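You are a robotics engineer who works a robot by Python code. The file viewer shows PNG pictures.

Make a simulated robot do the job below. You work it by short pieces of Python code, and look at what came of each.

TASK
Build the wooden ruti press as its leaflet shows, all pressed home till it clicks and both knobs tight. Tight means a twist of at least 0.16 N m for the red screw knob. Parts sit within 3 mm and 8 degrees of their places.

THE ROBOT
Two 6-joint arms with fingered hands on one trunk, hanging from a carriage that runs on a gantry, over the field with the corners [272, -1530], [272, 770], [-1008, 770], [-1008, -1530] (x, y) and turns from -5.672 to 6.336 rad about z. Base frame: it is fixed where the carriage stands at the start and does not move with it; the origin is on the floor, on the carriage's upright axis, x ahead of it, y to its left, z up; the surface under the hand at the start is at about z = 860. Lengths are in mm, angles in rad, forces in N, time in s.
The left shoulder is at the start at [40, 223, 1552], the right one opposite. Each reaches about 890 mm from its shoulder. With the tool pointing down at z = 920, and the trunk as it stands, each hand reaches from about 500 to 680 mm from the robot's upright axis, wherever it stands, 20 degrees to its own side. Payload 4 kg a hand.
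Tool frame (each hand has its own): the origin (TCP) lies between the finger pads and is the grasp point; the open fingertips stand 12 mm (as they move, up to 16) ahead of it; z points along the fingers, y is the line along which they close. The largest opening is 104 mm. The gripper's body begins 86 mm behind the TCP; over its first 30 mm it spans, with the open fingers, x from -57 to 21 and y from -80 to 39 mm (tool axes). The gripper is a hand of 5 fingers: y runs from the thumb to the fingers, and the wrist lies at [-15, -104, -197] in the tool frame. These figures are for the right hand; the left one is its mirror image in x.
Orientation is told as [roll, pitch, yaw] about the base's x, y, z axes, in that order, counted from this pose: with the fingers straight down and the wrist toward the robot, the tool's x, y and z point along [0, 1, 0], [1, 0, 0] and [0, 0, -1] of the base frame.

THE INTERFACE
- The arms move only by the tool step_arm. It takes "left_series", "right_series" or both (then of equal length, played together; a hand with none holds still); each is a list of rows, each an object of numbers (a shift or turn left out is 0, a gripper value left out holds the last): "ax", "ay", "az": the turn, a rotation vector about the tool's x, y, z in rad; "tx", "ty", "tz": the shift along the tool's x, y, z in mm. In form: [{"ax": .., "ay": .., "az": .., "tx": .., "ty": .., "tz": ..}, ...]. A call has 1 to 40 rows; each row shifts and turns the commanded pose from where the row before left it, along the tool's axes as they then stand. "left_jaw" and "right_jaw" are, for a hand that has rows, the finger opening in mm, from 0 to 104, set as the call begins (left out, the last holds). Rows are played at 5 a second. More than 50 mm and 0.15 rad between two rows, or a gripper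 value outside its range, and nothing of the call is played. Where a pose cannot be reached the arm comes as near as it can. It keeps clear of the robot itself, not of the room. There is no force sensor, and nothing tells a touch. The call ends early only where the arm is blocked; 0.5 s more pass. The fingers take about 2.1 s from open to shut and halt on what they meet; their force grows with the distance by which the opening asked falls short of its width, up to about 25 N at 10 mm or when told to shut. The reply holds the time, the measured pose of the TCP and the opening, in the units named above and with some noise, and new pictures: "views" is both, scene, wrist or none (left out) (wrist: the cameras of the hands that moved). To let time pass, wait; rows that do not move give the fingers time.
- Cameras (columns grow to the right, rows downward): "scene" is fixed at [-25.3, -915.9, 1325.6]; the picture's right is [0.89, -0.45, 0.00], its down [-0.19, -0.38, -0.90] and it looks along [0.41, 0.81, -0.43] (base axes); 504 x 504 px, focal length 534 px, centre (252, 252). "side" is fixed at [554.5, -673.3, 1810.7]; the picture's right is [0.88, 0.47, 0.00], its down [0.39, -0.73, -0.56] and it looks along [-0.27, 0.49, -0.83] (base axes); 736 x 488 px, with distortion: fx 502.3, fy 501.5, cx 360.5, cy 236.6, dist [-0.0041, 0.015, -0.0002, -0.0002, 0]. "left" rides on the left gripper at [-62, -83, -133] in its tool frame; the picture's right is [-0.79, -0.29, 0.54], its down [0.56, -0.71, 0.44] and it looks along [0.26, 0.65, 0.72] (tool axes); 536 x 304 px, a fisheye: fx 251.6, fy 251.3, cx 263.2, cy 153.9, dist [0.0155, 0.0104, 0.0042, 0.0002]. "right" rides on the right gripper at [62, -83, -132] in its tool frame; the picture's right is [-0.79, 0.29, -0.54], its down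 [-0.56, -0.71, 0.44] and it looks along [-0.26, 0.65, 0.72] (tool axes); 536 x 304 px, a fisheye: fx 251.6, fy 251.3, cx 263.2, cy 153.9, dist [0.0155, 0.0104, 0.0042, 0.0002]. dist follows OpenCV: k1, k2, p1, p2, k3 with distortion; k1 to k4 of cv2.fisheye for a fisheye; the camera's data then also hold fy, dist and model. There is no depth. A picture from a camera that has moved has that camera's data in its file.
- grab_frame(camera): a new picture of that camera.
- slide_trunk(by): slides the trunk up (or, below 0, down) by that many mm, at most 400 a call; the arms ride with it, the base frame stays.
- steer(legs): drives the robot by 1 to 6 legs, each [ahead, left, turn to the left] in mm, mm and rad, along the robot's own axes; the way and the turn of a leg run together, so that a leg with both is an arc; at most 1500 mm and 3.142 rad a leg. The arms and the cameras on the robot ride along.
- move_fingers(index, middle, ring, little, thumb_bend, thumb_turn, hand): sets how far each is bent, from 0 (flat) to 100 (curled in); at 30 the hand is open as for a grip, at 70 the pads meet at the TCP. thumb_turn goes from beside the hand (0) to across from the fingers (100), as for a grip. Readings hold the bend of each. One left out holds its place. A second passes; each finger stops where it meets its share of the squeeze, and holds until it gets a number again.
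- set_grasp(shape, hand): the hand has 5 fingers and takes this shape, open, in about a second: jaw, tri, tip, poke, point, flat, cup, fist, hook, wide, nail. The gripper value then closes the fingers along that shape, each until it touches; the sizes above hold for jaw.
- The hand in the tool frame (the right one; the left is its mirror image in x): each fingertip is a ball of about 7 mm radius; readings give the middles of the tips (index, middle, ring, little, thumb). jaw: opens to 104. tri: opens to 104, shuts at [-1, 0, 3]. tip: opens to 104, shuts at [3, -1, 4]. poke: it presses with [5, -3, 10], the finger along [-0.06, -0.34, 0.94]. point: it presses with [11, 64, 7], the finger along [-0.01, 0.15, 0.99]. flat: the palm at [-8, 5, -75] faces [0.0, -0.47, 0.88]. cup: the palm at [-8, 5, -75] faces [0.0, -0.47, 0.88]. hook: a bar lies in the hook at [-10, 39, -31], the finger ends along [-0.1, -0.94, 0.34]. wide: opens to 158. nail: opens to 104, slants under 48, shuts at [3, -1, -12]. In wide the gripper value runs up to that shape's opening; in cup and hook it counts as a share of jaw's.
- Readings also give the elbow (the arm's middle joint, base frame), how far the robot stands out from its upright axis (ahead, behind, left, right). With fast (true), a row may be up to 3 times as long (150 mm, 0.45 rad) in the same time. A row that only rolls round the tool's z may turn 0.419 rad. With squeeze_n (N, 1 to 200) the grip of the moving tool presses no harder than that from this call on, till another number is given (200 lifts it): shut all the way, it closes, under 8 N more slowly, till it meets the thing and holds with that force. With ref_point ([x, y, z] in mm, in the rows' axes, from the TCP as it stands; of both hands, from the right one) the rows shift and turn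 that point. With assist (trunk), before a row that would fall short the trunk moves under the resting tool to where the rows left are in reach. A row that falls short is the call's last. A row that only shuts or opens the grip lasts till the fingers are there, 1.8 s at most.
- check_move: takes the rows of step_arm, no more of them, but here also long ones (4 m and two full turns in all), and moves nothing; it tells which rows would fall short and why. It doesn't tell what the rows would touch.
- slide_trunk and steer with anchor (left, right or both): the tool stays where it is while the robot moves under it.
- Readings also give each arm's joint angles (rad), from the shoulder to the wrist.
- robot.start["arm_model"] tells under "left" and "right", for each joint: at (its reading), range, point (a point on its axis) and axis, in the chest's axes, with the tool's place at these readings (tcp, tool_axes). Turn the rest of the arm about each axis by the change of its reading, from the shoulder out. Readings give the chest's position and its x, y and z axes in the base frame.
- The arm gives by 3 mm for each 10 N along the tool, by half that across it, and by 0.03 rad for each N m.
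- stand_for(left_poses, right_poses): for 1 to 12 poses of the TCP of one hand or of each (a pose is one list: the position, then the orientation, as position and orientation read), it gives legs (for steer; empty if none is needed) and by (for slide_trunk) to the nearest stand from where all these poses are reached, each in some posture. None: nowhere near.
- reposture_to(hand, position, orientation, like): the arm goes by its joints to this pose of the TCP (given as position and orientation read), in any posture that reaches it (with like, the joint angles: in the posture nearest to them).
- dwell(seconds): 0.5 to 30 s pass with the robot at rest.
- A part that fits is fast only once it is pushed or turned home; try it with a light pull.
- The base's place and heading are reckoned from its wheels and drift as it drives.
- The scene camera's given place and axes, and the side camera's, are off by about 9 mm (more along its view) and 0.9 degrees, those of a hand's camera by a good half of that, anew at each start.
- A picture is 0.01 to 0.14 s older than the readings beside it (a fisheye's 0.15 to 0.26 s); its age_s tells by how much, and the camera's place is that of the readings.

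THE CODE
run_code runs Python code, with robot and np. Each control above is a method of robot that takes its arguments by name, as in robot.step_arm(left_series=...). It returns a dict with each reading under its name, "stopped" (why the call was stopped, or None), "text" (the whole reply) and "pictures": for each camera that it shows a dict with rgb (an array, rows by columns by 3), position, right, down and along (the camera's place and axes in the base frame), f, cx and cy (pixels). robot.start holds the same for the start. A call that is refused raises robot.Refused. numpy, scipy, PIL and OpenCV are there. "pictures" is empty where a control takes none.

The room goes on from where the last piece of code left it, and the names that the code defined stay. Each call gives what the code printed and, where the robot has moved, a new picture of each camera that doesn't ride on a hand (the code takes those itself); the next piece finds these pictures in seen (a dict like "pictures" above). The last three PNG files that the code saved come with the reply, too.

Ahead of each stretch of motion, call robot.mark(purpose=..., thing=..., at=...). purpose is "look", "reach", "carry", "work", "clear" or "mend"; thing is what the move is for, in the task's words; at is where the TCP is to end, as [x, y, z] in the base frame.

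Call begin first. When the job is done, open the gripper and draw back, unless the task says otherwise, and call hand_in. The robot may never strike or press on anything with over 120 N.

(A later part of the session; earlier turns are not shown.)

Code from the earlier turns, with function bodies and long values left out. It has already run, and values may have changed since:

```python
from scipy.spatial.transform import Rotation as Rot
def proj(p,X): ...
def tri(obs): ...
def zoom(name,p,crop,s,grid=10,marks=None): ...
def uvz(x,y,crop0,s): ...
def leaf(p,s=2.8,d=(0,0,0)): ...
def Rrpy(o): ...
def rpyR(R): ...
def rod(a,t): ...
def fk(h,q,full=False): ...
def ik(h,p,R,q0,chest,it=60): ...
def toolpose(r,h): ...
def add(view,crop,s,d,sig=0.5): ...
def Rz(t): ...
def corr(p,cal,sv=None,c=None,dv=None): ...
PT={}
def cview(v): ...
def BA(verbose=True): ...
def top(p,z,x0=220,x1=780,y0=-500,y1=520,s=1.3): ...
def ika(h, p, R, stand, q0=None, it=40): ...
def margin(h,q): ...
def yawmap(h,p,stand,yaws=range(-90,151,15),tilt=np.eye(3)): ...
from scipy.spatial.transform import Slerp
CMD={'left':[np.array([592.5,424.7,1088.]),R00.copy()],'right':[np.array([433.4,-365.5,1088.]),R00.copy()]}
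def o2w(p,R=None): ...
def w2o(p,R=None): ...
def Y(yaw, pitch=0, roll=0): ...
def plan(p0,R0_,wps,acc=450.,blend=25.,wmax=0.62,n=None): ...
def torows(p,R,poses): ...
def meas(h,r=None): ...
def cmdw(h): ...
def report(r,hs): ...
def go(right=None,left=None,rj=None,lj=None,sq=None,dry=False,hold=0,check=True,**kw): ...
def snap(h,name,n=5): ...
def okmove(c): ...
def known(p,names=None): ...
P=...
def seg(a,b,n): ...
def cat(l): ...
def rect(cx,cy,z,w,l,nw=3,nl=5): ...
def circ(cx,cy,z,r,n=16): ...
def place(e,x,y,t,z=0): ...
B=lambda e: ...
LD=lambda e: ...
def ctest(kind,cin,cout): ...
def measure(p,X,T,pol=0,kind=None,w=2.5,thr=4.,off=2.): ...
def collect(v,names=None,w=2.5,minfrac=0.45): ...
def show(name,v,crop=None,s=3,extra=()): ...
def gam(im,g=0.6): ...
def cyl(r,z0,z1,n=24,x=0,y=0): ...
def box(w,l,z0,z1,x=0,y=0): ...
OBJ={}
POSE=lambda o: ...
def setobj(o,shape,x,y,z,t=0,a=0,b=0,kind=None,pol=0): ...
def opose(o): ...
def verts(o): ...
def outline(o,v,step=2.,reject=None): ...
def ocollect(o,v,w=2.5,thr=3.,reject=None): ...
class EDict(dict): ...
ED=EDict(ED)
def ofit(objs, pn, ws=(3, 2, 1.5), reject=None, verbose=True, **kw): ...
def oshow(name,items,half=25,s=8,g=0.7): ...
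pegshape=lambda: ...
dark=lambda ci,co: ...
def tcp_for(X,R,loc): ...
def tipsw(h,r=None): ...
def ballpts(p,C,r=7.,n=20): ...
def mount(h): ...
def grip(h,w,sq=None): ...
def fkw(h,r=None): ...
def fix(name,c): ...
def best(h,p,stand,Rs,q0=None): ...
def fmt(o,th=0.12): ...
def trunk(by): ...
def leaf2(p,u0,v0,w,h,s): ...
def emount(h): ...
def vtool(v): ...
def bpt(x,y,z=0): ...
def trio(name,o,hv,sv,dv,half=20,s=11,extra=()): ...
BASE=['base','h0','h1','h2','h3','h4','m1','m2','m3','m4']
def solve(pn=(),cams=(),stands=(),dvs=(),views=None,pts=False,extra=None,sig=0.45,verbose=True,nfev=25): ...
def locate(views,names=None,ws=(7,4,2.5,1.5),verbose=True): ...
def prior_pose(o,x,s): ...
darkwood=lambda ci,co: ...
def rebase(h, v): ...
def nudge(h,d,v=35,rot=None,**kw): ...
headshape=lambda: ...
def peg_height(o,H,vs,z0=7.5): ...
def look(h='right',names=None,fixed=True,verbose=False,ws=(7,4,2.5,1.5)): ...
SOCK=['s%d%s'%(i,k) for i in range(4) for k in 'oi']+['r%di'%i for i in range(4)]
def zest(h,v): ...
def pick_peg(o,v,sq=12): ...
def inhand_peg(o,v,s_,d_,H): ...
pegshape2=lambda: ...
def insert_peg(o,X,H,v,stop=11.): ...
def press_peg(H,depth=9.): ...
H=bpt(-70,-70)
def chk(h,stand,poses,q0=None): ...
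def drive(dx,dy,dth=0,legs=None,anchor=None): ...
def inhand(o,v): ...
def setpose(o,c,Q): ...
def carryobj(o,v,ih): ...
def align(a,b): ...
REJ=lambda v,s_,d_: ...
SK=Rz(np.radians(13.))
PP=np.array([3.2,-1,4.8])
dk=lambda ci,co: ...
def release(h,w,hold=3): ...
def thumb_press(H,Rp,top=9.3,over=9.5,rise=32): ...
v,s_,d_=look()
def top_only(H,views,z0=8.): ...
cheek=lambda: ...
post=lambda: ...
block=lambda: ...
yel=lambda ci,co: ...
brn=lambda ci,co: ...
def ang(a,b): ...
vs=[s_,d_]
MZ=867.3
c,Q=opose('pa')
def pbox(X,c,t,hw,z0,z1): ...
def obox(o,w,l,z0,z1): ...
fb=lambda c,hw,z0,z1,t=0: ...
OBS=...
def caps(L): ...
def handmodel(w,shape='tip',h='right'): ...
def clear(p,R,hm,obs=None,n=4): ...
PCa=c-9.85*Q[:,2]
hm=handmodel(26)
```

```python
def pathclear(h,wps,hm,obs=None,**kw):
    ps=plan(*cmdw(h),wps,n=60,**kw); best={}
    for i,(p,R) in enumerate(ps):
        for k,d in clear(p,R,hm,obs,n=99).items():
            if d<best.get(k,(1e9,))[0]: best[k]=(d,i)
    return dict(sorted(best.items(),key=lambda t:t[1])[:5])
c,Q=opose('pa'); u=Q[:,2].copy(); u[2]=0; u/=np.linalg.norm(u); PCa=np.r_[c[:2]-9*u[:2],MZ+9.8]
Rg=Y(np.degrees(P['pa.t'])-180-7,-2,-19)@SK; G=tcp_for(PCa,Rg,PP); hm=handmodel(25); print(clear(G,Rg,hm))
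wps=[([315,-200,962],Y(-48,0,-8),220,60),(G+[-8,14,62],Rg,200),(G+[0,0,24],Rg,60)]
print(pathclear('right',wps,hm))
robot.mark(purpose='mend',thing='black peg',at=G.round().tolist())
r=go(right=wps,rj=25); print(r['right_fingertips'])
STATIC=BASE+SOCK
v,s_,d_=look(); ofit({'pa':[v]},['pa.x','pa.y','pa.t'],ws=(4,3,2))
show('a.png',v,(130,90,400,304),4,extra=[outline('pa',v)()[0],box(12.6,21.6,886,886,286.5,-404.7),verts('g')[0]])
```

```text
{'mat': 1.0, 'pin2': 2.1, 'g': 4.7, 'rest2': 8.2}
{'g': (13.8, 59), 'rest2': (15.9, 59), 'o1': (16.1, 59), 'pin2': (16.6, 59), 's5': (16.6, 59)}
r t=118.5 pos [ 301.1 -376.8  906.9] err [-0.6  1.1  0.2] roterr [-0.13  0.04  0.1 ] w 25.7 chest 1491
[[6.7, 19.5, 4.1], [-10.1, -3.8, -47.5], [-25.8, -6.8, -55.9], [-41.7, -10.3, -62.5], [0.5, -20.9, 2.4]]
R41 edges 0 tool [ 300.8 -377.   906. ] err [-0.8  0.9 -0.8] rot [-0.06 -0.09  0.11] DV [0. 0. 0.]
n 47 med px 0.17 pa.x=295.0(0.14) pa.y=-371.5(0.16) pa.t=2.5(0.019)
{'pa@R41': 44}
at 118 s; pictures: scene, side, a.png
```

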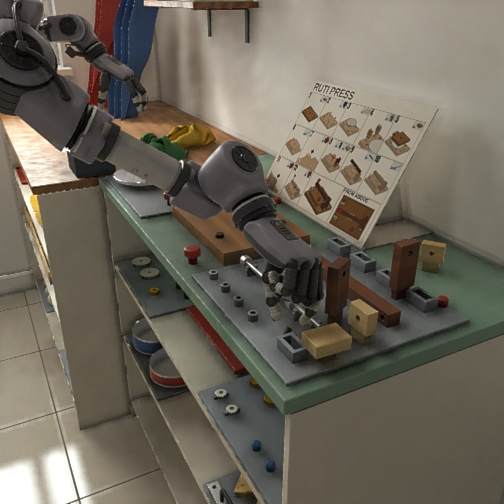

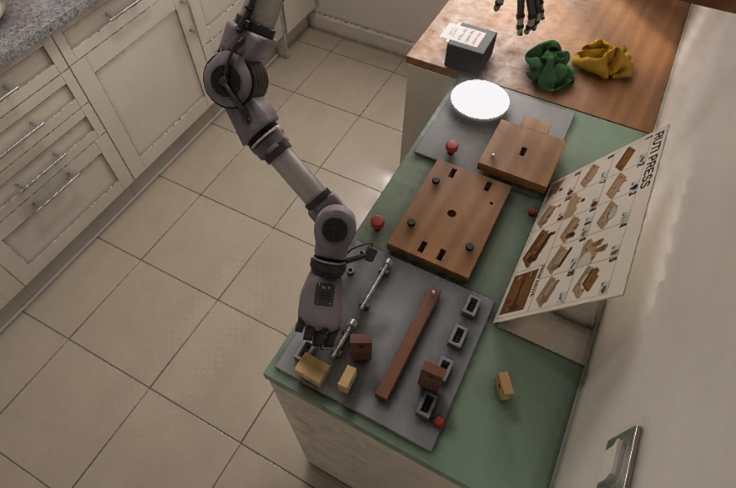

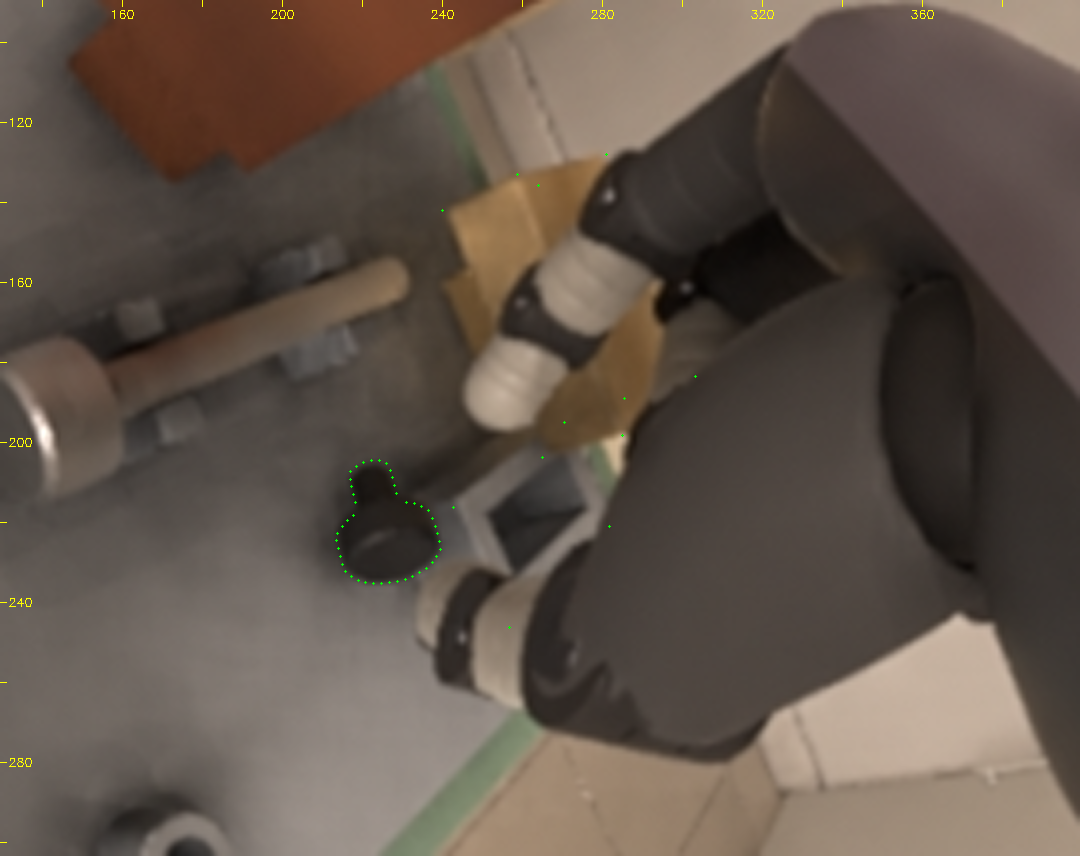

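```python
c,Q=opose('pa'); u=Q[:,2].copy(); u[2]=0; u/=np.linalg.norm(u); lat=np.array([u[1],-u[0],0]); print(u,lat)
PCa=np.r_[c[:2]-9*u[:2],MZ+9.9]+1.3*lat; G=tcp_for(PCa,Rg,PP); p,R=vtool(v); CMD['right'][0]=w2o(np.r_[p[:2],906.5])
r=go(right=[(G+[0,0,14],Rg,35,4),(G+[0,0,-0.4],Rg,22)])
v,s_,d_=look(); p,R=vtool(v); x0=opose('pa')[0].copy(); ofit({'pa':[v]},['pa.x','pa.y'],ws=(3,2)); print('shift',opose('pa')[0]-x0,'pinch-target',p+R@PP-PCa)
show('a.png',v,(190,150,310,270),7,extra=[outline('pa',v)()[0]])
```

```text
[-0.802  0.597  0.   ] [0.597 0.802 0.   ]
r t=120.0 pos [ 303.8 -377.4  883.3] err [ 1.9 -0.4  0.9] roterr [ 0.04 -0.12  0.12] w 25.8 chest 1492
R42 edges 0 tool [ 303.6 -377.4  883.7] err [ 1.7 -0.4  1.2] rot [ 0.05 -0.13  0.17] DV [0. 0. 0.]
n 41 med px 0.31 pa.x=295.6(0.1) pa.y=-372.4(0.12)
{'pa@R42': 39}
shift [ 0.57  -0.906  0.   ] pinch-target [ 1.738 -0.363  0.845]
at 120 s; pictures: scene, side, a.png
```

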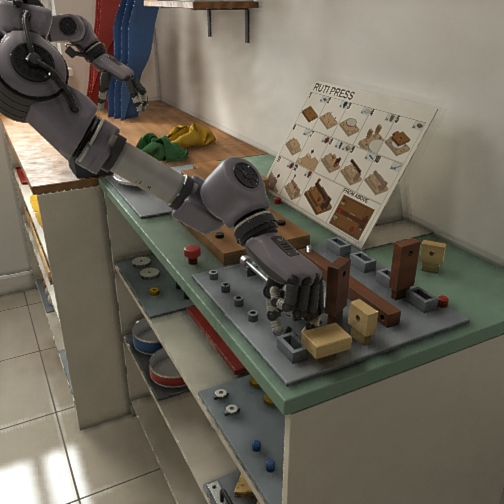

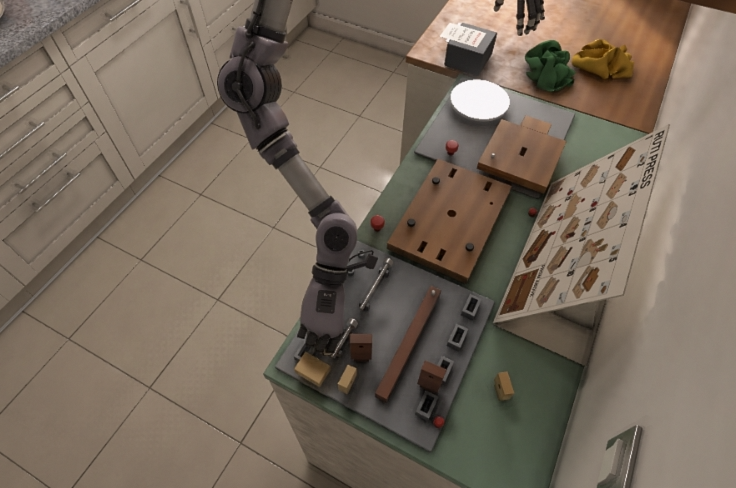

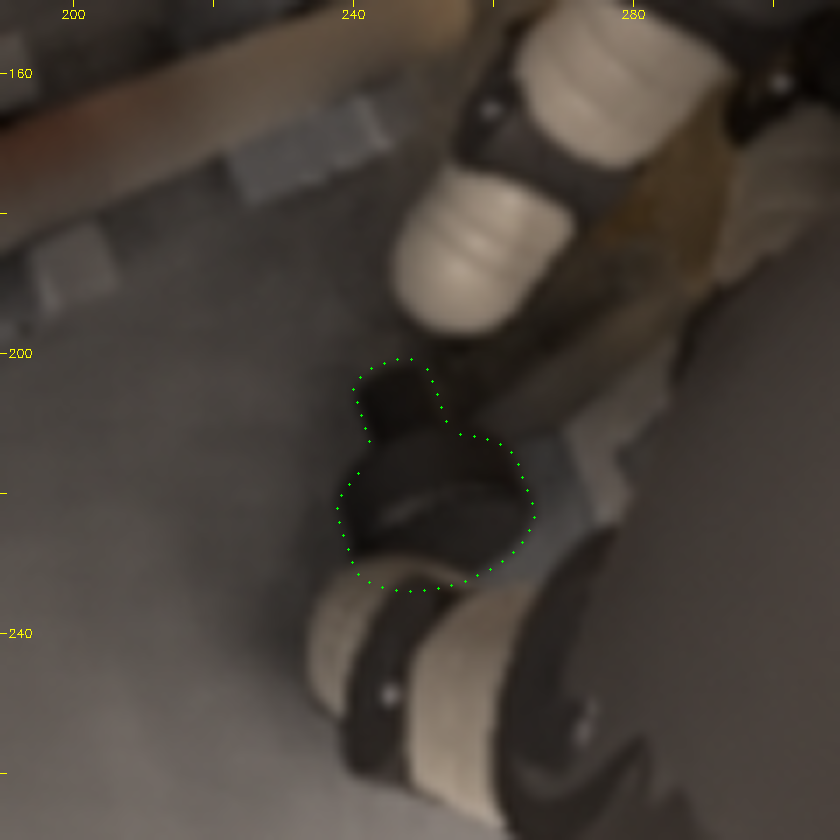

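```python
r=go(right=[(cmdw('right')[0]+[-0.3,0,-0.9],Rg,5)],rj=0,sq=5,hold=4); print(r['right_fingertips'])
v,s_,d_=look(); show('a.png',v,(190,150,310,270),6,extra=[outline('pa',v)()[0]])
```

```text
r t=122.0 pos [ 302.4 -377.5  882.2] err [ 0.8 -0.5  0.7] roterr [-0.06 -0.19  0.12] w 16.1 chest 1491
[[7.0, 13.1, 3.9], [-9.4, -3.0, -57.3], [-27.8, -6.2, -63.7], [-43.3, -7.3, -69.7], [-1.1, -16.2, 2.7]]
R43 edges 0 tool [ 302.4 -378.6  883. ] err [ 0.8 -1.6  1.5] rot [-0.2  -0.12  0.07] DV [0. 0. 0.]
at 122 s; pictures: scene, side, a.png
```

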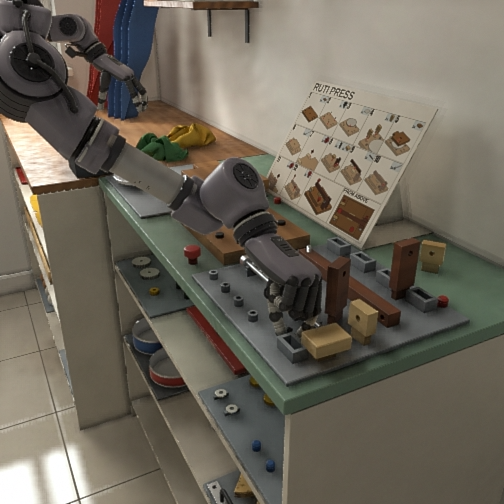

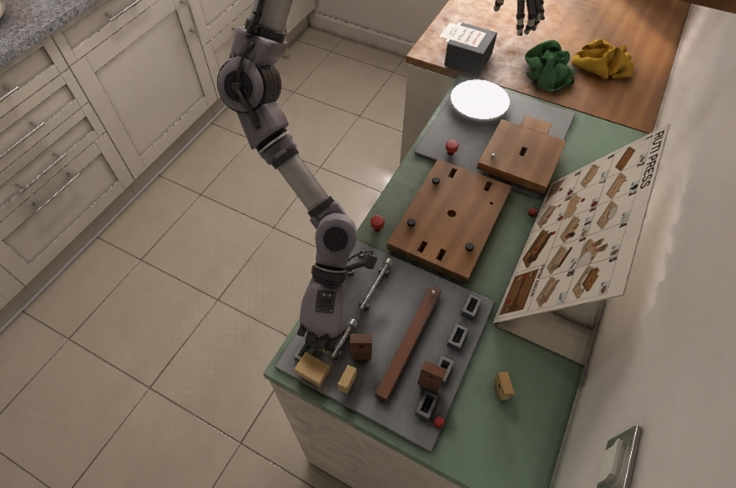

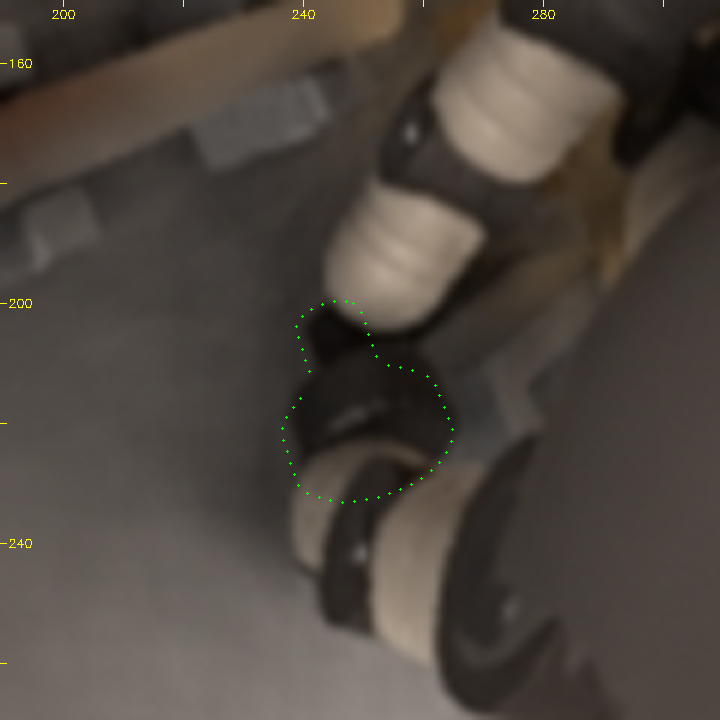

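```python
c,C=cmdw('right'); ih=inhand('pa','R42')
r=go(right=[(c+[-1,1.5,8],C,25,4),(c+[-3,22,36],C,70)]); print(r['right_fingertips'])
v,s_,d_=look(); carryobj('pa',v,ih); trio('a.png','pa',v,s_,d_,half=26,s=8)
```

```text
r t=123.5 pos [ 297.9 -356.3  916.3] err [-0.7 -1.3 -1.2] roterr [-0.06 -0.19  0.12] w 10.5 chest 1491
[[5.9, 7.9, 3.0], [-10.4, -3.2, -54.1], [-27.6, -6.5, -62.2], [-41.9, -8.5, -66.5], [-1.5, -11.1, 1.8]]
R44 edges 12 tool [ 298.1 -355.2  915.5] err [-0.2 -0.5 -2. ] rot [-0.03 -0.08  0.1 ] DV [-0.2  0.4 -0.4]
at 123 s; pictures: scene, side, a.png
```

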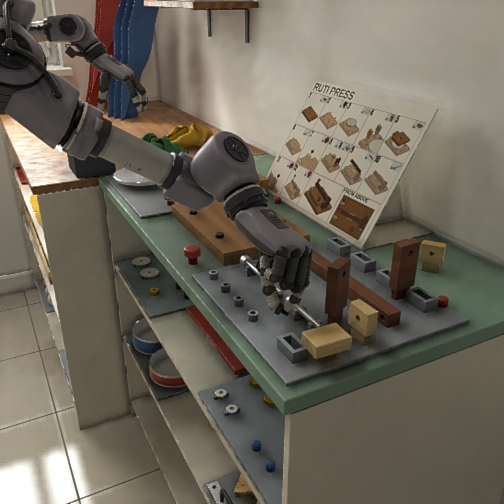

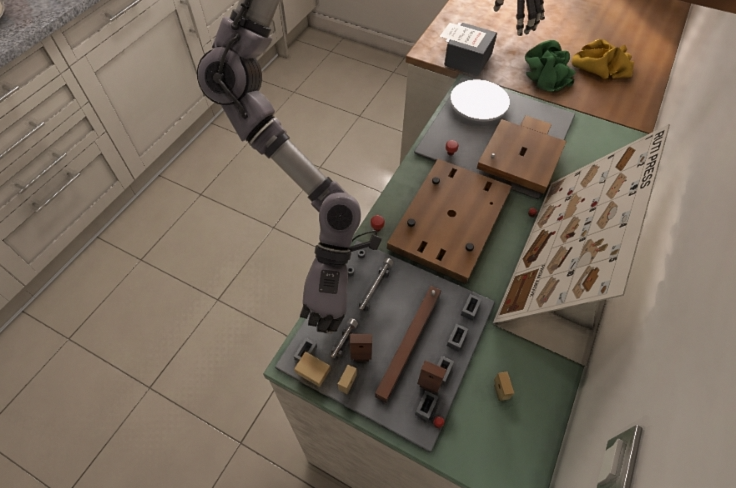

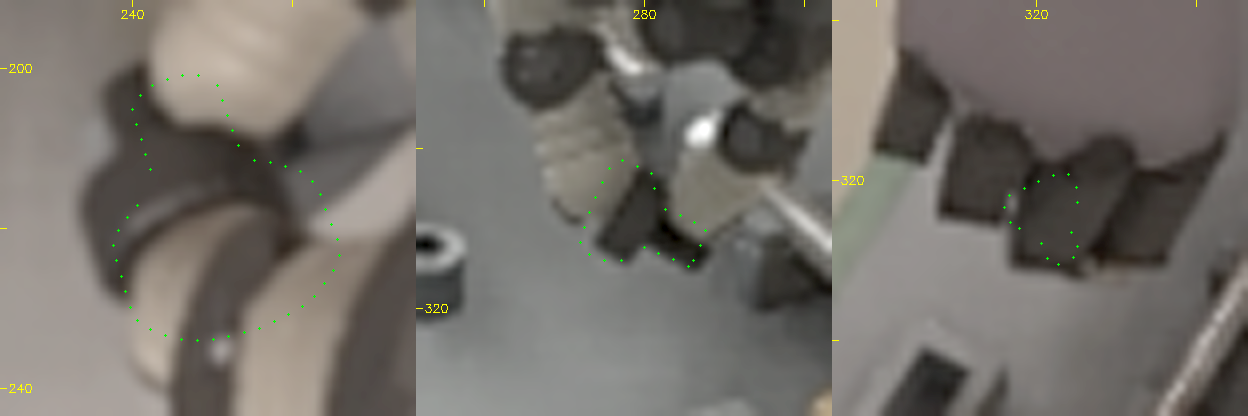

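```python
dk2=lambda ci,co:(ci.mean(1)<70)&(co.mean(1)>1.25*ci.mean(1))&(np.abs(co[:,0]-co[:,2])<0.22*co[:,0])
OBJ['pa']=(pegshape2,1,dk2); P['pa.x']+=2; P['pa.b']=np.radians(55); x0=opose('pa')[0].copy()
ofit({'pa':[v,s_]},['pa.x','pa.y','pa.z','pa.t','pa.b'],ws=(5,4,3,2),reject={v:lambda q:q[0]>242 and (q[1]>220 or q[1]<208) ,s_:lambda q:q[1]<311},extra=prior_pose('pa',x0,3.))
c,Q=opose('pa'); print(c,np.degrees([P['pa.t'],P['pa.b']])); trio('a.png','pa',v,s_,d_,half=26,s=8)
ih=inhand('pa',v); H=bpt(70,70); tipl=ih[0]-P['pL']*ih[1][:,2]
c0,C=cmdw('right'); Rs=Rz(np.radians(168)-P['pa.t'])@C; T=tcp_for(H+[1.5,0,9],Rs,tipl)
wps=[([322,-285,921],C,150,40),([395,-150,921],Rz(0.2)@C,200,60),(T+[-4,-14,10],Rs,200,12),(T,Rs,50)]
print(T,pathclear('right',wps,handmodel(8)),chk('right',(39,305,0,1491),[('s',T,Rs)]))
```

```text
n 41 med px 0.14 pa.x=294.3(0.19) pa.y=-349.3(0.26) pa.z=908.5(0.27) pa.t=2.34(0.021) pa.b=1.07(0.021)
{'pa@R44': 22, 'pa@S44': 11}
[ 294.3   -349.348  908.519] [133.968  61.159]
[473.313 101.209 912.768] {'pin2h': (12.0, 9), 'o1': (18.8, 4), 'pin2': (20.6, 9), 'rest2b': (22.5, 6), 'r4': (27.9, 5)} s e0 m0.04 q5 -0.84 el 1.36
at 123 s; pictures: a.png
```

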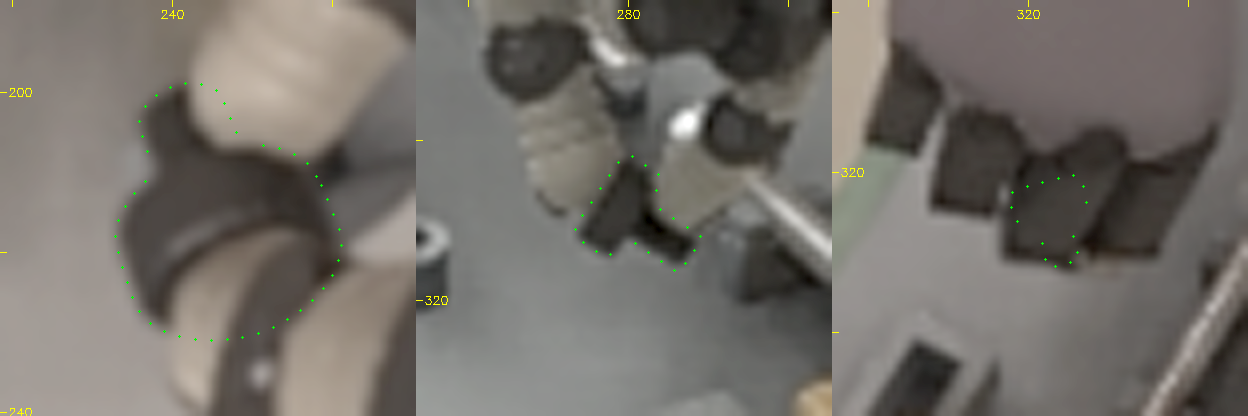

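```python
ST=(39,305,0,1491)
for hd in (170,180,190,200):
    R1_=C@Rot.from_euler('y',np.radians(12)).as_matrix(); a=R1_@ih[1][:,2]; Rs=Rz(np.radians(hd)-np.arctan2(a[1],a[0]))@R1_; T=tcp_for(H+[1.5,0,9],Rs,tipl)
    print(hd,np.degrees(np.arccos(a[2])).round(0),chk('right',ST,[('s',T,Rs),('g',H+[-12,0,14],Y(hd-90,0,-40)@SK),('i',H+[0,0,18],Y(hd-90,0,6)@SK)]))
```

```text
170 64.0 s e0 m0.07 q5 -0.79 el 1.46 | g e0 m0.46 q5 -0.71 el 1.73 | i e0 m0.49 q5 -1.45 el 1.44
180 64.0 s e0 m0.10 q5 -0.71 el 1.53 | g e0 m0.54 q5 -0.83 el 1.70 | i e0 m0.46 q5 -1.54 el 1.36
190 64.0 s e0 m0.13 q5 -0.68 el 1.59 | g e0 m0.61 q5 -0.98 el 1.65 | i e0 m0.38 q5 -1.63 el 1.28
200 64.0 s e0 m0.18 q5 -0.70 el 1.65 | g e0 m0.65 q5 -1.13 el 1.57 | i e0 m0.30 q5 -1.71 el 1.19
at 123 s; pictures: none, as the robot has not moved
```

```python
hd=190; R1_=C@Rot.from_euler('y',np.radians(10)).as_matrix(); a=R1_@ih[1][:,2]; Rs=Rz(np.radians(hd)-np.arctan2(a[1],a[0]))@R1_; T=tcp_for(H+[1.5,0,8],Rs,tipl)
sl=Slerp([0,1],Rot.from_matrix([C,Rs]))
wps=[([322,-285,922],sl(0.1).as_matrix(),170,40),([395,-150,923],sl(0.5).as_matrix(),220,60),(T+[-4,-16,9],Rs,220,12),(T,Rs,50)]
robot.mark(purpose='mend',thing='black peg',at=T.round().tolist())
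r=go(right=wps); print(r['right_fingertips'])
STATIC=BASE+SOCK+['lid','lidm']
v,s_,d_=look(); carryobj('pa',v,ih); OBJ['pa']=(pegshape2,1,dk); c,Q=opose('pa'); print('pred tip',c-P['pL']*Q[:,2]-H); trio('a.png','pa',v,s_,d_,half=24,s=9,extra=[ED['h4'][0]()[0]])
```

```text
NOT PLAYED right hand would fall short: row 12, 13, 14, 15 (row 12: the arm would meet the robot's body; short by 7.0 mm and 0.017 rad; the last pose is in reach with the trunk moved by 50.0 mm; with assist the robot looks for a place from which the rows are in reach)
right fingertips at the last pose, as now bent (base frame): [[482.0, 99.0, 907.0], [464.0, 94.0, 965.0], [458.0, 78.0, 974.0], [453.0, 65.0, 981.0], [463.0, 95.0, 907.0]]
Traceback (most recent call last):
  File "code80", line 6, in <module>
    r=go(right=wps); print(r['right_fingertips'])
  File "code12", line 57, in go
    if not okmove(c): print('NOT PLAYED',c['text']); raise RuntimeError('check')
                                                     ^^^^^^^^^^^^^^^^^^^^^^^^^^^
RuntimeError: check
at 123 s; pictures: scene, side
```

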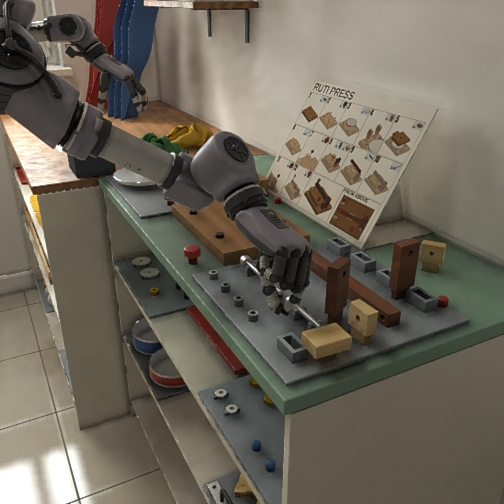

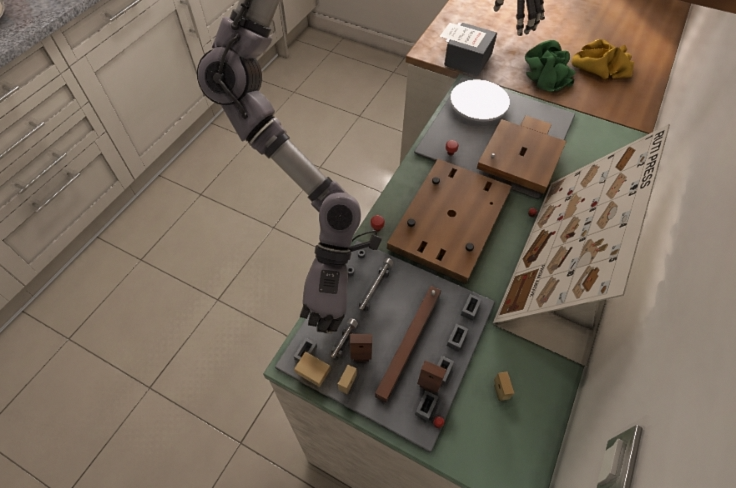

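```python
def cm(h,wps):
    p,R=CMD[h]; ps=[w2o(w[0],w[1]) for w in wps]; t=robot.check_move(**{h+'_series':torows(p,R,ps)})['text']; return t.split('\n')[0][:260]
for hd,ro in ((190,19),(200,10),(200,19),(210,19)):
    R1_=C@Rot.from_euler('y',np.radians(ro)).as_matrix(); a=R1_@ih[1][:,2]; Rs=Rz(np.radians(hd)-np.arctan2(a[1],a[0]))@R1_; T=tcp_for(H+[1.5,0,8],Rs,tipl)
    print(hd,ro,np.degrees(np.arccos(a[2])).round(0),cm('right',[([395,-150,923],C),(T,Rs),(T-[0,0,10],Rs),(H+[-12,0,14],Y(hd-90,0,-40)@SK),(H+[0,0,14],Y(hd-90,0,6)@SK)]))
```

```text
190 19 67.0 right hand would fall short: row 2, 3, 4 (row 2: the arm would meet the robot's body; short by 24.0 mm and 0.087 rad; another posture of the arm reaches the last pose; with assist the robot looks for a place from which the rows are in reach)
200 10 64.0 right hand would fall short: row 2, 3, 4 (row 2: the arm would meet the robot's body; short by 26.0 mm and 0.105 rad; another posture of the arm reaches the last pose; with assist the robot looks for a place from which the rows are in reach)
200 19 67.0 every row is in reach
210 19 67.0 every row is in reach
at 123 s; pictures: scene, side
```

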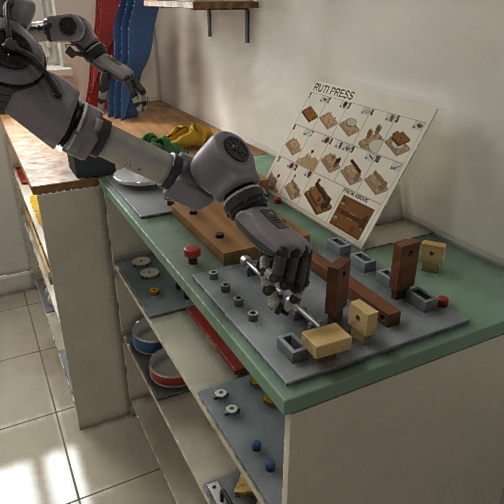

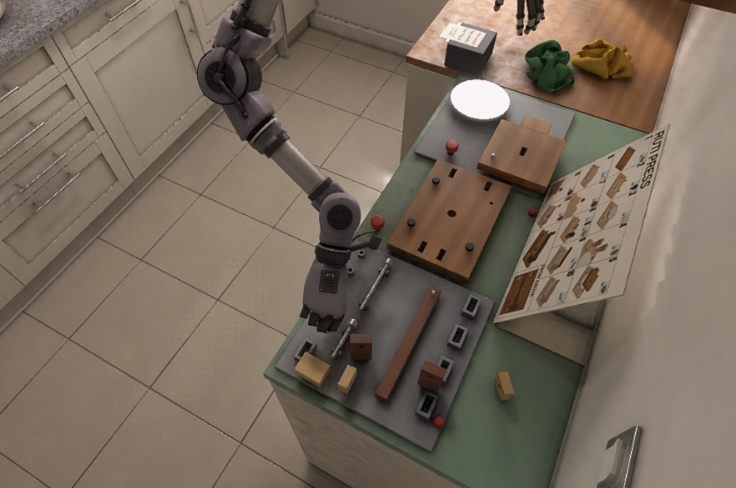

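```python
hd=203; R1_=C@Rot.from_euler('y',np.radians(19)).as_matrix(); a=R1_@ih[1][:,2]; Rs=Rz(np.radians(hd)-np.arctan2(a[1],a[0]))@R1_; T=tcp_for(H+[1.4,0.6,8],Rs,tipl)
sl=Slerp([0,1],Rot.from_matrix([C,Rs]))
wps=[([322,-285,922],sl(0.15).as_matrix(),170,40),([395,-150,923],sl(0.55).as_matrix(),220,60),(T+[-4,-16,9],Rs,220,12),(T,Rs,50)]
r=go(right=wps); print(r['right_fingertips'])
STATIC=BASE+SOCK+['lid','lidm']
v,s_,d_=look(); carryobj('pa',v,ih); OBJ['pa']=(pegshape2,1,dk); c,Q=opose('pa'); print('pred tip',c-P['pL']*Q[:,2]-H); trio('a.png','pa',v,s_,d_,half=24,s=9,extra=[ED['h4'][0]()[0]])
```

```text
r t=126.9 pos [476.1  90.3 908.7] err [ 2.1 -1.6 -1.1] roterr [-0.08 -0.21 -0.12] w 7.7 chest 1491
[[5.5, 6.5, 2.4], [-9.9, -2.8, -52.7], [-27.6, -6.5, -62.2], [-41.9, -8.5, -66.5], [-1.2, -10.1, 2.5]]
R45 edges 81 tool [474.7  89.9 909. ] err [ 0.5 -2.3 -0.7] rot [-0.17 -0.15 -0.12] DV [ 0.7  0.7 -0.1]
pred tip [ 2.082 -1.431  7.284]
at 127 s; pictures: scene, side, a.png
```

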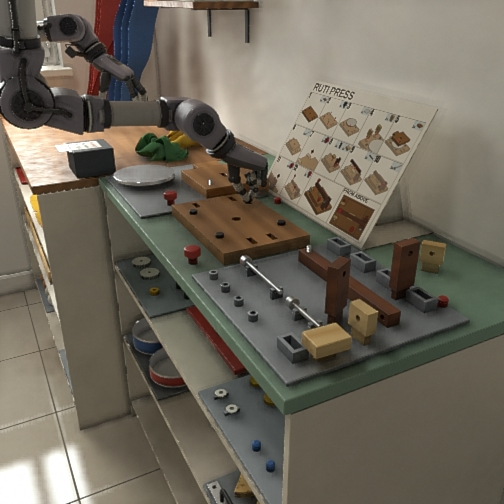

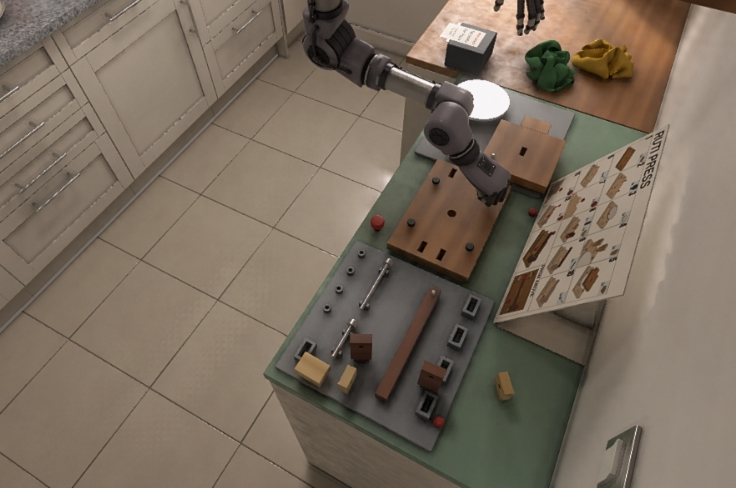

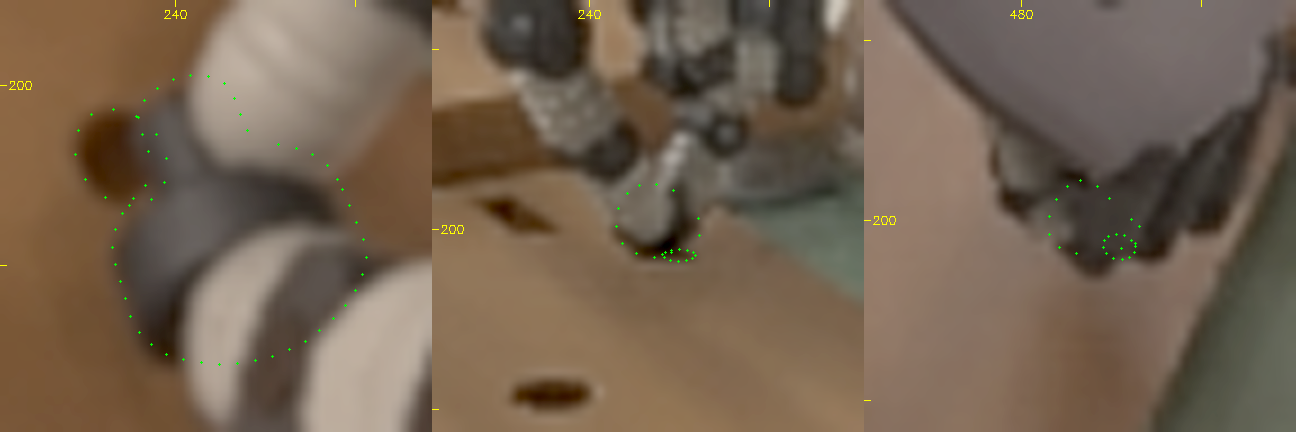

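```python
x0=opose('pa')[0].copy(); t0,b0=P['pa.t'],P['pa.b']
ofit({'pa':[v]},['pa.x','pa.y','pa.z','pa.t','pa.b'],ws=(3,2),reject={v:lambda q:q[0]>241 or q[1]<211},extra=lambda:np.r_[prior_pose('pa',x0,.8)(),(P['pa.t']-t0)/.1,(P['pa.b']-b0)/.1])
c,Q=opose('pa'); tip=c-P['pL']*Q[:,2]; low=verts('pa')[0][:,2].min()-H[2]; print(np.degrees([P['pa.t'],P['pa.b']]),'tip',tip-H,'low',low)
u=Q[:2,2]/np.linalg.norm(Q[:2,2]); d=np.r_[H[:2]-0.8*u-tip[:2],-low-0.6]; print(d); rebase('right',v); c0,C=cmdw('right')
r=go(right=[(c0+[d[0],d[1],d[2]/3],C,10,1),(c0+d,C,10)])
r=go(right=[(c0+d,C,5)],rj=24,hold=4); print(r['right_fingertips'])
v,s_,d_=look(); setpose('pa',c+d,Q); trio('a.png','pa',v,s_,d_,half=24,s=9,extra=[ED['h4'][0]()[0]])
```

```text
n 20 med px 0.08 pa.x=467.1(0.47) pa.y=91.5(0.3) pa.z=902.2(0.68) pa.t=2.82(0.08) pa.b=0.992(0.077)
{'pa@R45': 10}
[161.603  56.816] tip [ 1.025 -1.351  6.467] low 3.9652388947454256
[-0.298  1.685 -4.565]
r t=128.0 pos [475.6  91.5 906.2] err [ 1.3 -0.1  1.7] roterr [-0.13 -0.21 -0.24] w 8.0 chest 1491
r t=130.1 pos [476.8  92.6 904.4] err [ 2.5  1.  -0.1] roterr [-0.13 -0.15 -0.24] w 23.5 chest 1491
[[7.6, 19.4, 3.6], [-10.5, -4.3, -47.3], [-26.4, -7.4, -56.2], [-42.2, -9.7, -61.6], [0.3, -20.4, 3.3]]
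R46 edges 76 tool [475.3  92.6 904.3] err [ 0.8  0.4 -0.2] rot [-0.15 -0.19 -0.11] DV [-0.4 -0.2 -0.1]
at 130 s; pictures: scene, side, a.png
```

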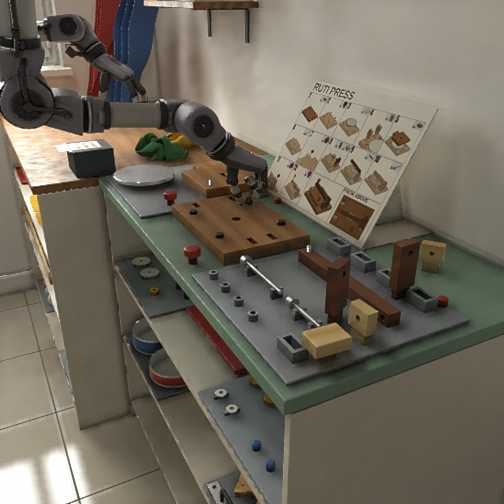

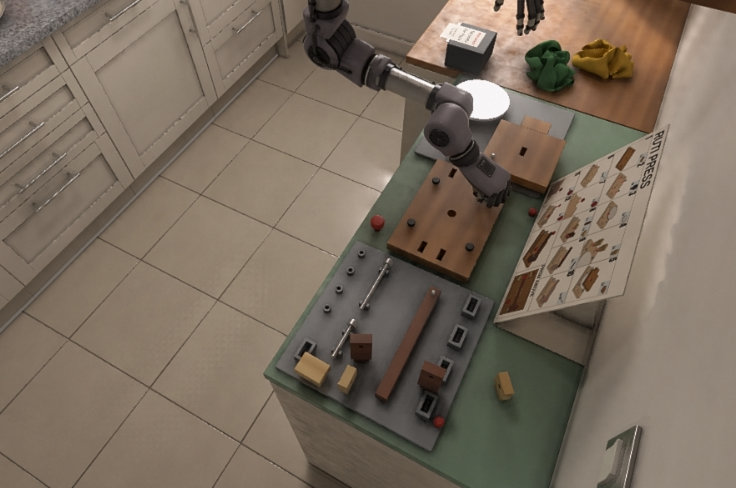

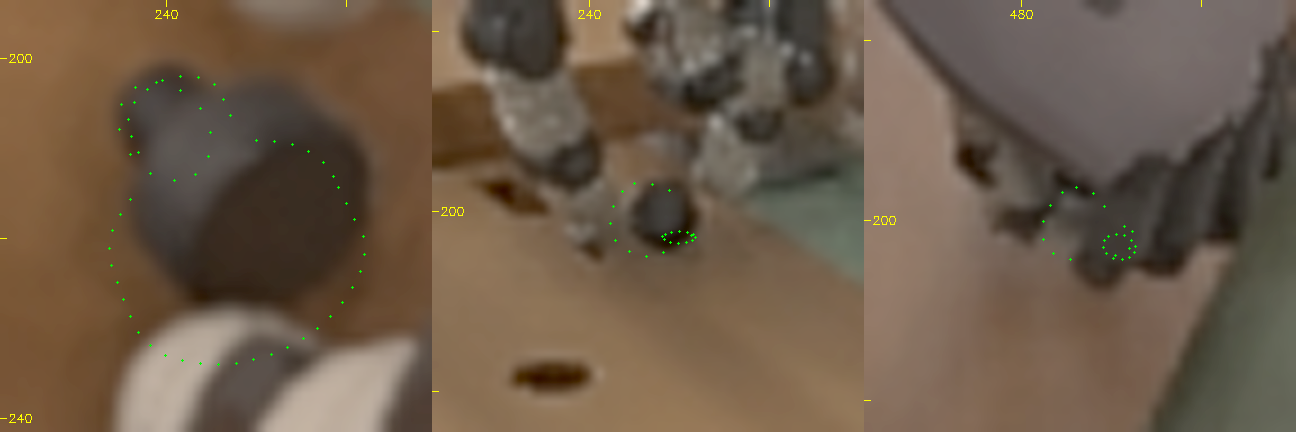

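```python
def fit_lean(o,H,views,t0,reject=None):
    setobj(o,pegshape2,*(H+[11.6*np.cos(t0),11.6*np.sin(t0),12.3]),t0,0,np.radians(46),kind=dk,pol=1)
    def ex():
        c,Q=opose(o); u=np.r_[np.cos(P[o+'.t']),np.sin(P[o+'.t']),0]; return np.r_[(c-P['pL']*Q[:,2]-H+2.3*u+[0,0,1.3])/[.6,.6,1.],(P[o+'.b']-0.8)/.06]
    ofit({o:views},[o+'.'+k for k in 'xyztb'],ws=(5,3,2,1.5),extra=ex,reject=reject,verbose=False)
    c,Q=opose(o); print('top',c-H,np.degrees([P[o+'.t'],P[o+'.b']]))
fit_lean('pa',H,[v,s_],np.radians(222)); trio('b.png','pa',v,s_,d_,half=24,s=9)
c,R=opose('pa'); PC=c-4.4*R[:,2]; lean=np.degrees(P['pa.t']); rebase('right',v); c0,C=cmdw('right')
for name,Rg,Ri in (('index down',Y(lean-90,0,-35)@SK,Y(lean-90,0,11)@SK),('little down',Y(lean+90,0,30)@SK,Y(lean+90,0,-16)@SK)):
    G=tcp_for(PC,Rg,PP); print(name,chk('right',ST,[('g',G,Rg),('i',H+[0,0,18],Ri)]),cm('right',[(c0+[0,0,30],C),(G+[0,0,20],Rg),(G,Rg),(H+[0,0,18],Ri)]))
```

```text
top [-10.241  -6.864  11.645] [211.762  49.538]
index down g e0 m0.63 q5 -1.38 el 1.45 | i e0 m0.21 q5 -1.80 el 0.98 every row is in reach
little down g e0 m0.14 q5 -0.74 el 1.48 | i e0 m0.06 q5 -1.45 el 0.96 right hand would fall short: row 2, 3, 4 (row 2: the arm would meet the robot's body; short by 14.0 mm and 1.082 rad; the last pose is in reach with the trunk moved by 50.0 mm; with assist the robot looks for a place from which the rows are in reach)
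at 130 s; pictures: scene, side, b.png
```

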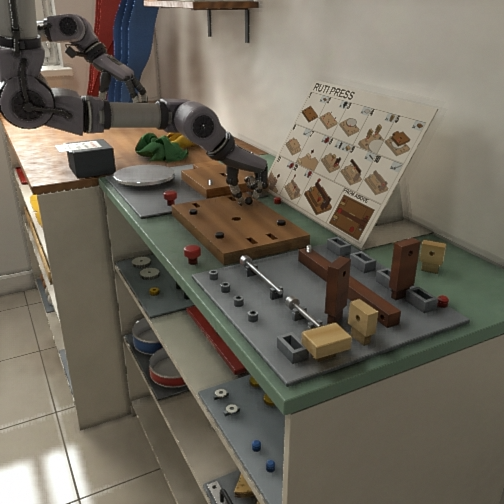

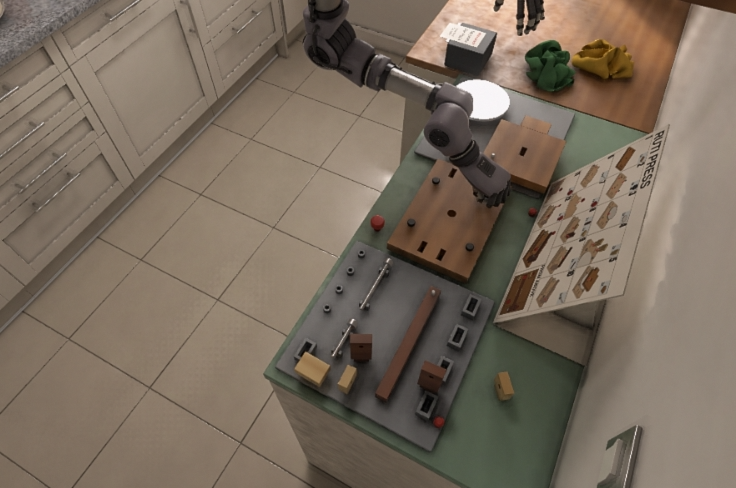

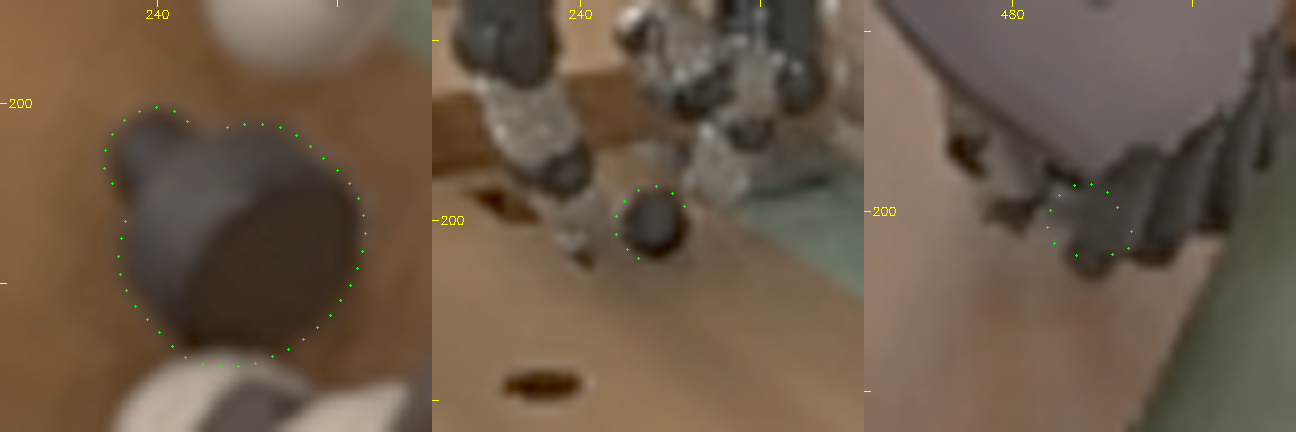

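```python
lean=213.; Rg=Y(lean-90,0,-44)@SK; G=tcp_for(PC+[0,0,0.6],Rg,PP); Rm=Y(70,0,-15)@SK
r=go(right=[(c0+[0,0,22],C,50,8),(tcp_for(PC+[0,0,33],Rm,PP),Rm,120,15),(G+[0,0,21],Rg,120)],rj=29)
v,s_,d_=look(); fit_lean('pa',H,[v,d_],np.radians(lean)); trio('a.png','pa',v,s_,d_,half=24,s=9); print(r['right_fingertips'])
```

```text
r t=134.6 pos [473.   94.2 922.8] err [-0.9 -0.6 -0.6] roterr [-0.12  0.01 -0.01] w 28.5 chest 1491
R47 edges 82 tool [472.4  95.7 923.5] err [-1.5  0.8  0.1] rot [-0.15 -0.03 -0.07] DV [-0.5  0.8  0.5]
top [-9.471 -6.497 11.33 ] [211.518  46.659]
[[6.0, 20.8, 3.7], [-10.5, -4.3, -47.3], [-25.6, -6.8, -55.0], [-42.2, -9.7, -61.6], [0.8, -22.9, 3.2]]
at 135 s; pictures: scene, side, a.png
```

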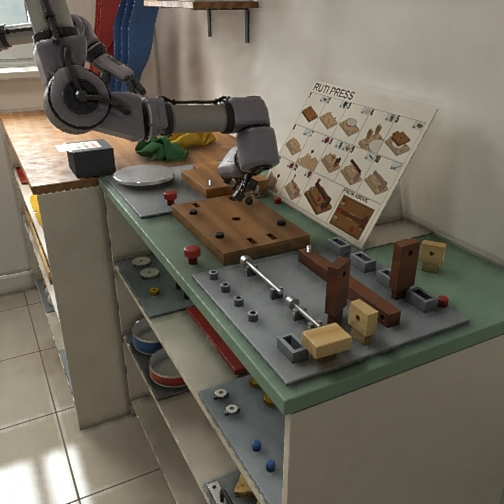

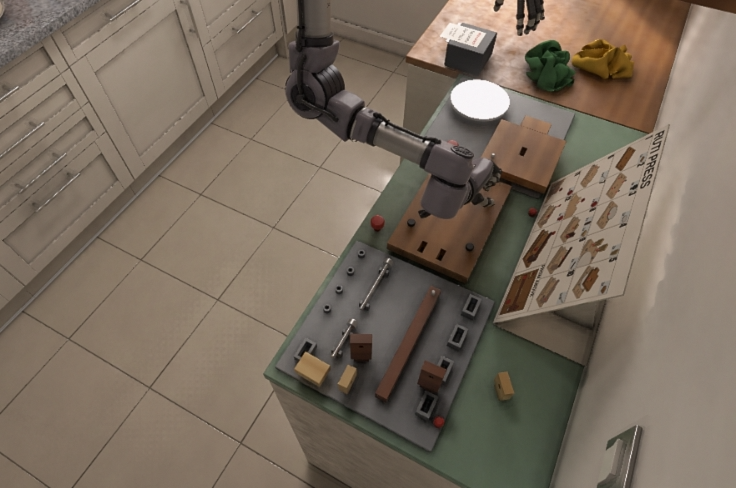

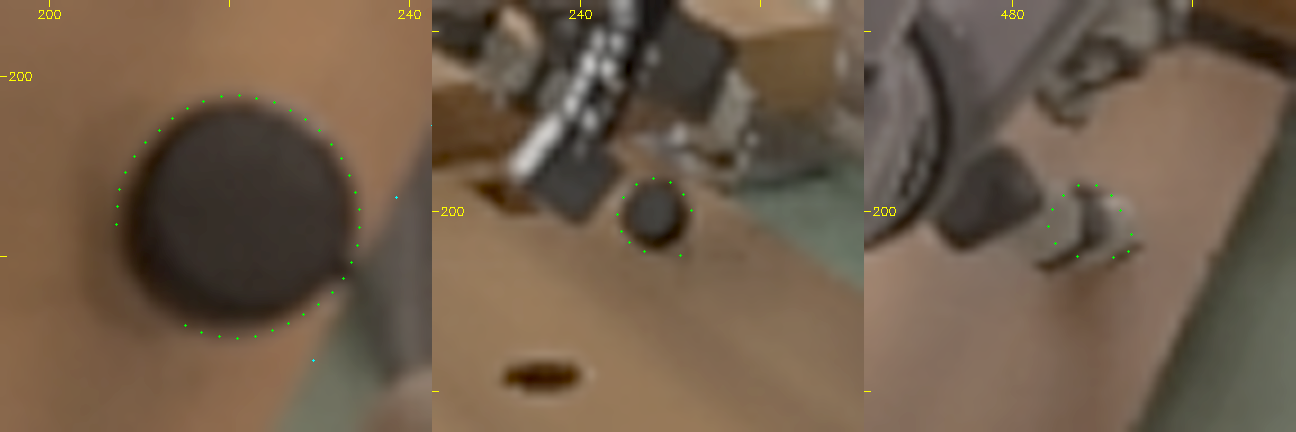

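```python
fit_lean('pa',H,['R46','S46',v,s_],np.radians(lean))
c,R=opose('pa'); PC=c-4.4*R[:,2]; rebase('right',v); G=tcp_for(PC+[0,0,0.5],Rg,PP)
r=go(right=[(G+[0,0,11],Rg,30,4),(G+[0,0,-0.4],Rg,22)])
v,s_,d_=look(); p,R=vtool(v); e=p+R@PP-PC; print('pinch-head',e,'in peg frame',e@opose('pa')[1])
trio('a.png','pa',v,s_,d_,half=24,s=9)
```

```text
top [-9.887 -7.032 11.358] [212.18   49.359]
r t=136.0 pos [474.6  96.1 901.9] err [0.3 1.4 0.3] roterr [-0.23 -0.04 -0.07] w 28.6 chest 1491
R48 edges 61 tool [474.6  95.8 901.5] err [ 0.6  1.  -0.1] rot [-0.11 -0.03 -0.2 ] DV [-1.   0.6 -0.1]
pinch-head [0.396 1.132 0.001] in peg frame [-0.612 -0.747 -0.711]
at 136 s; pictures: scene, side, a.png
```

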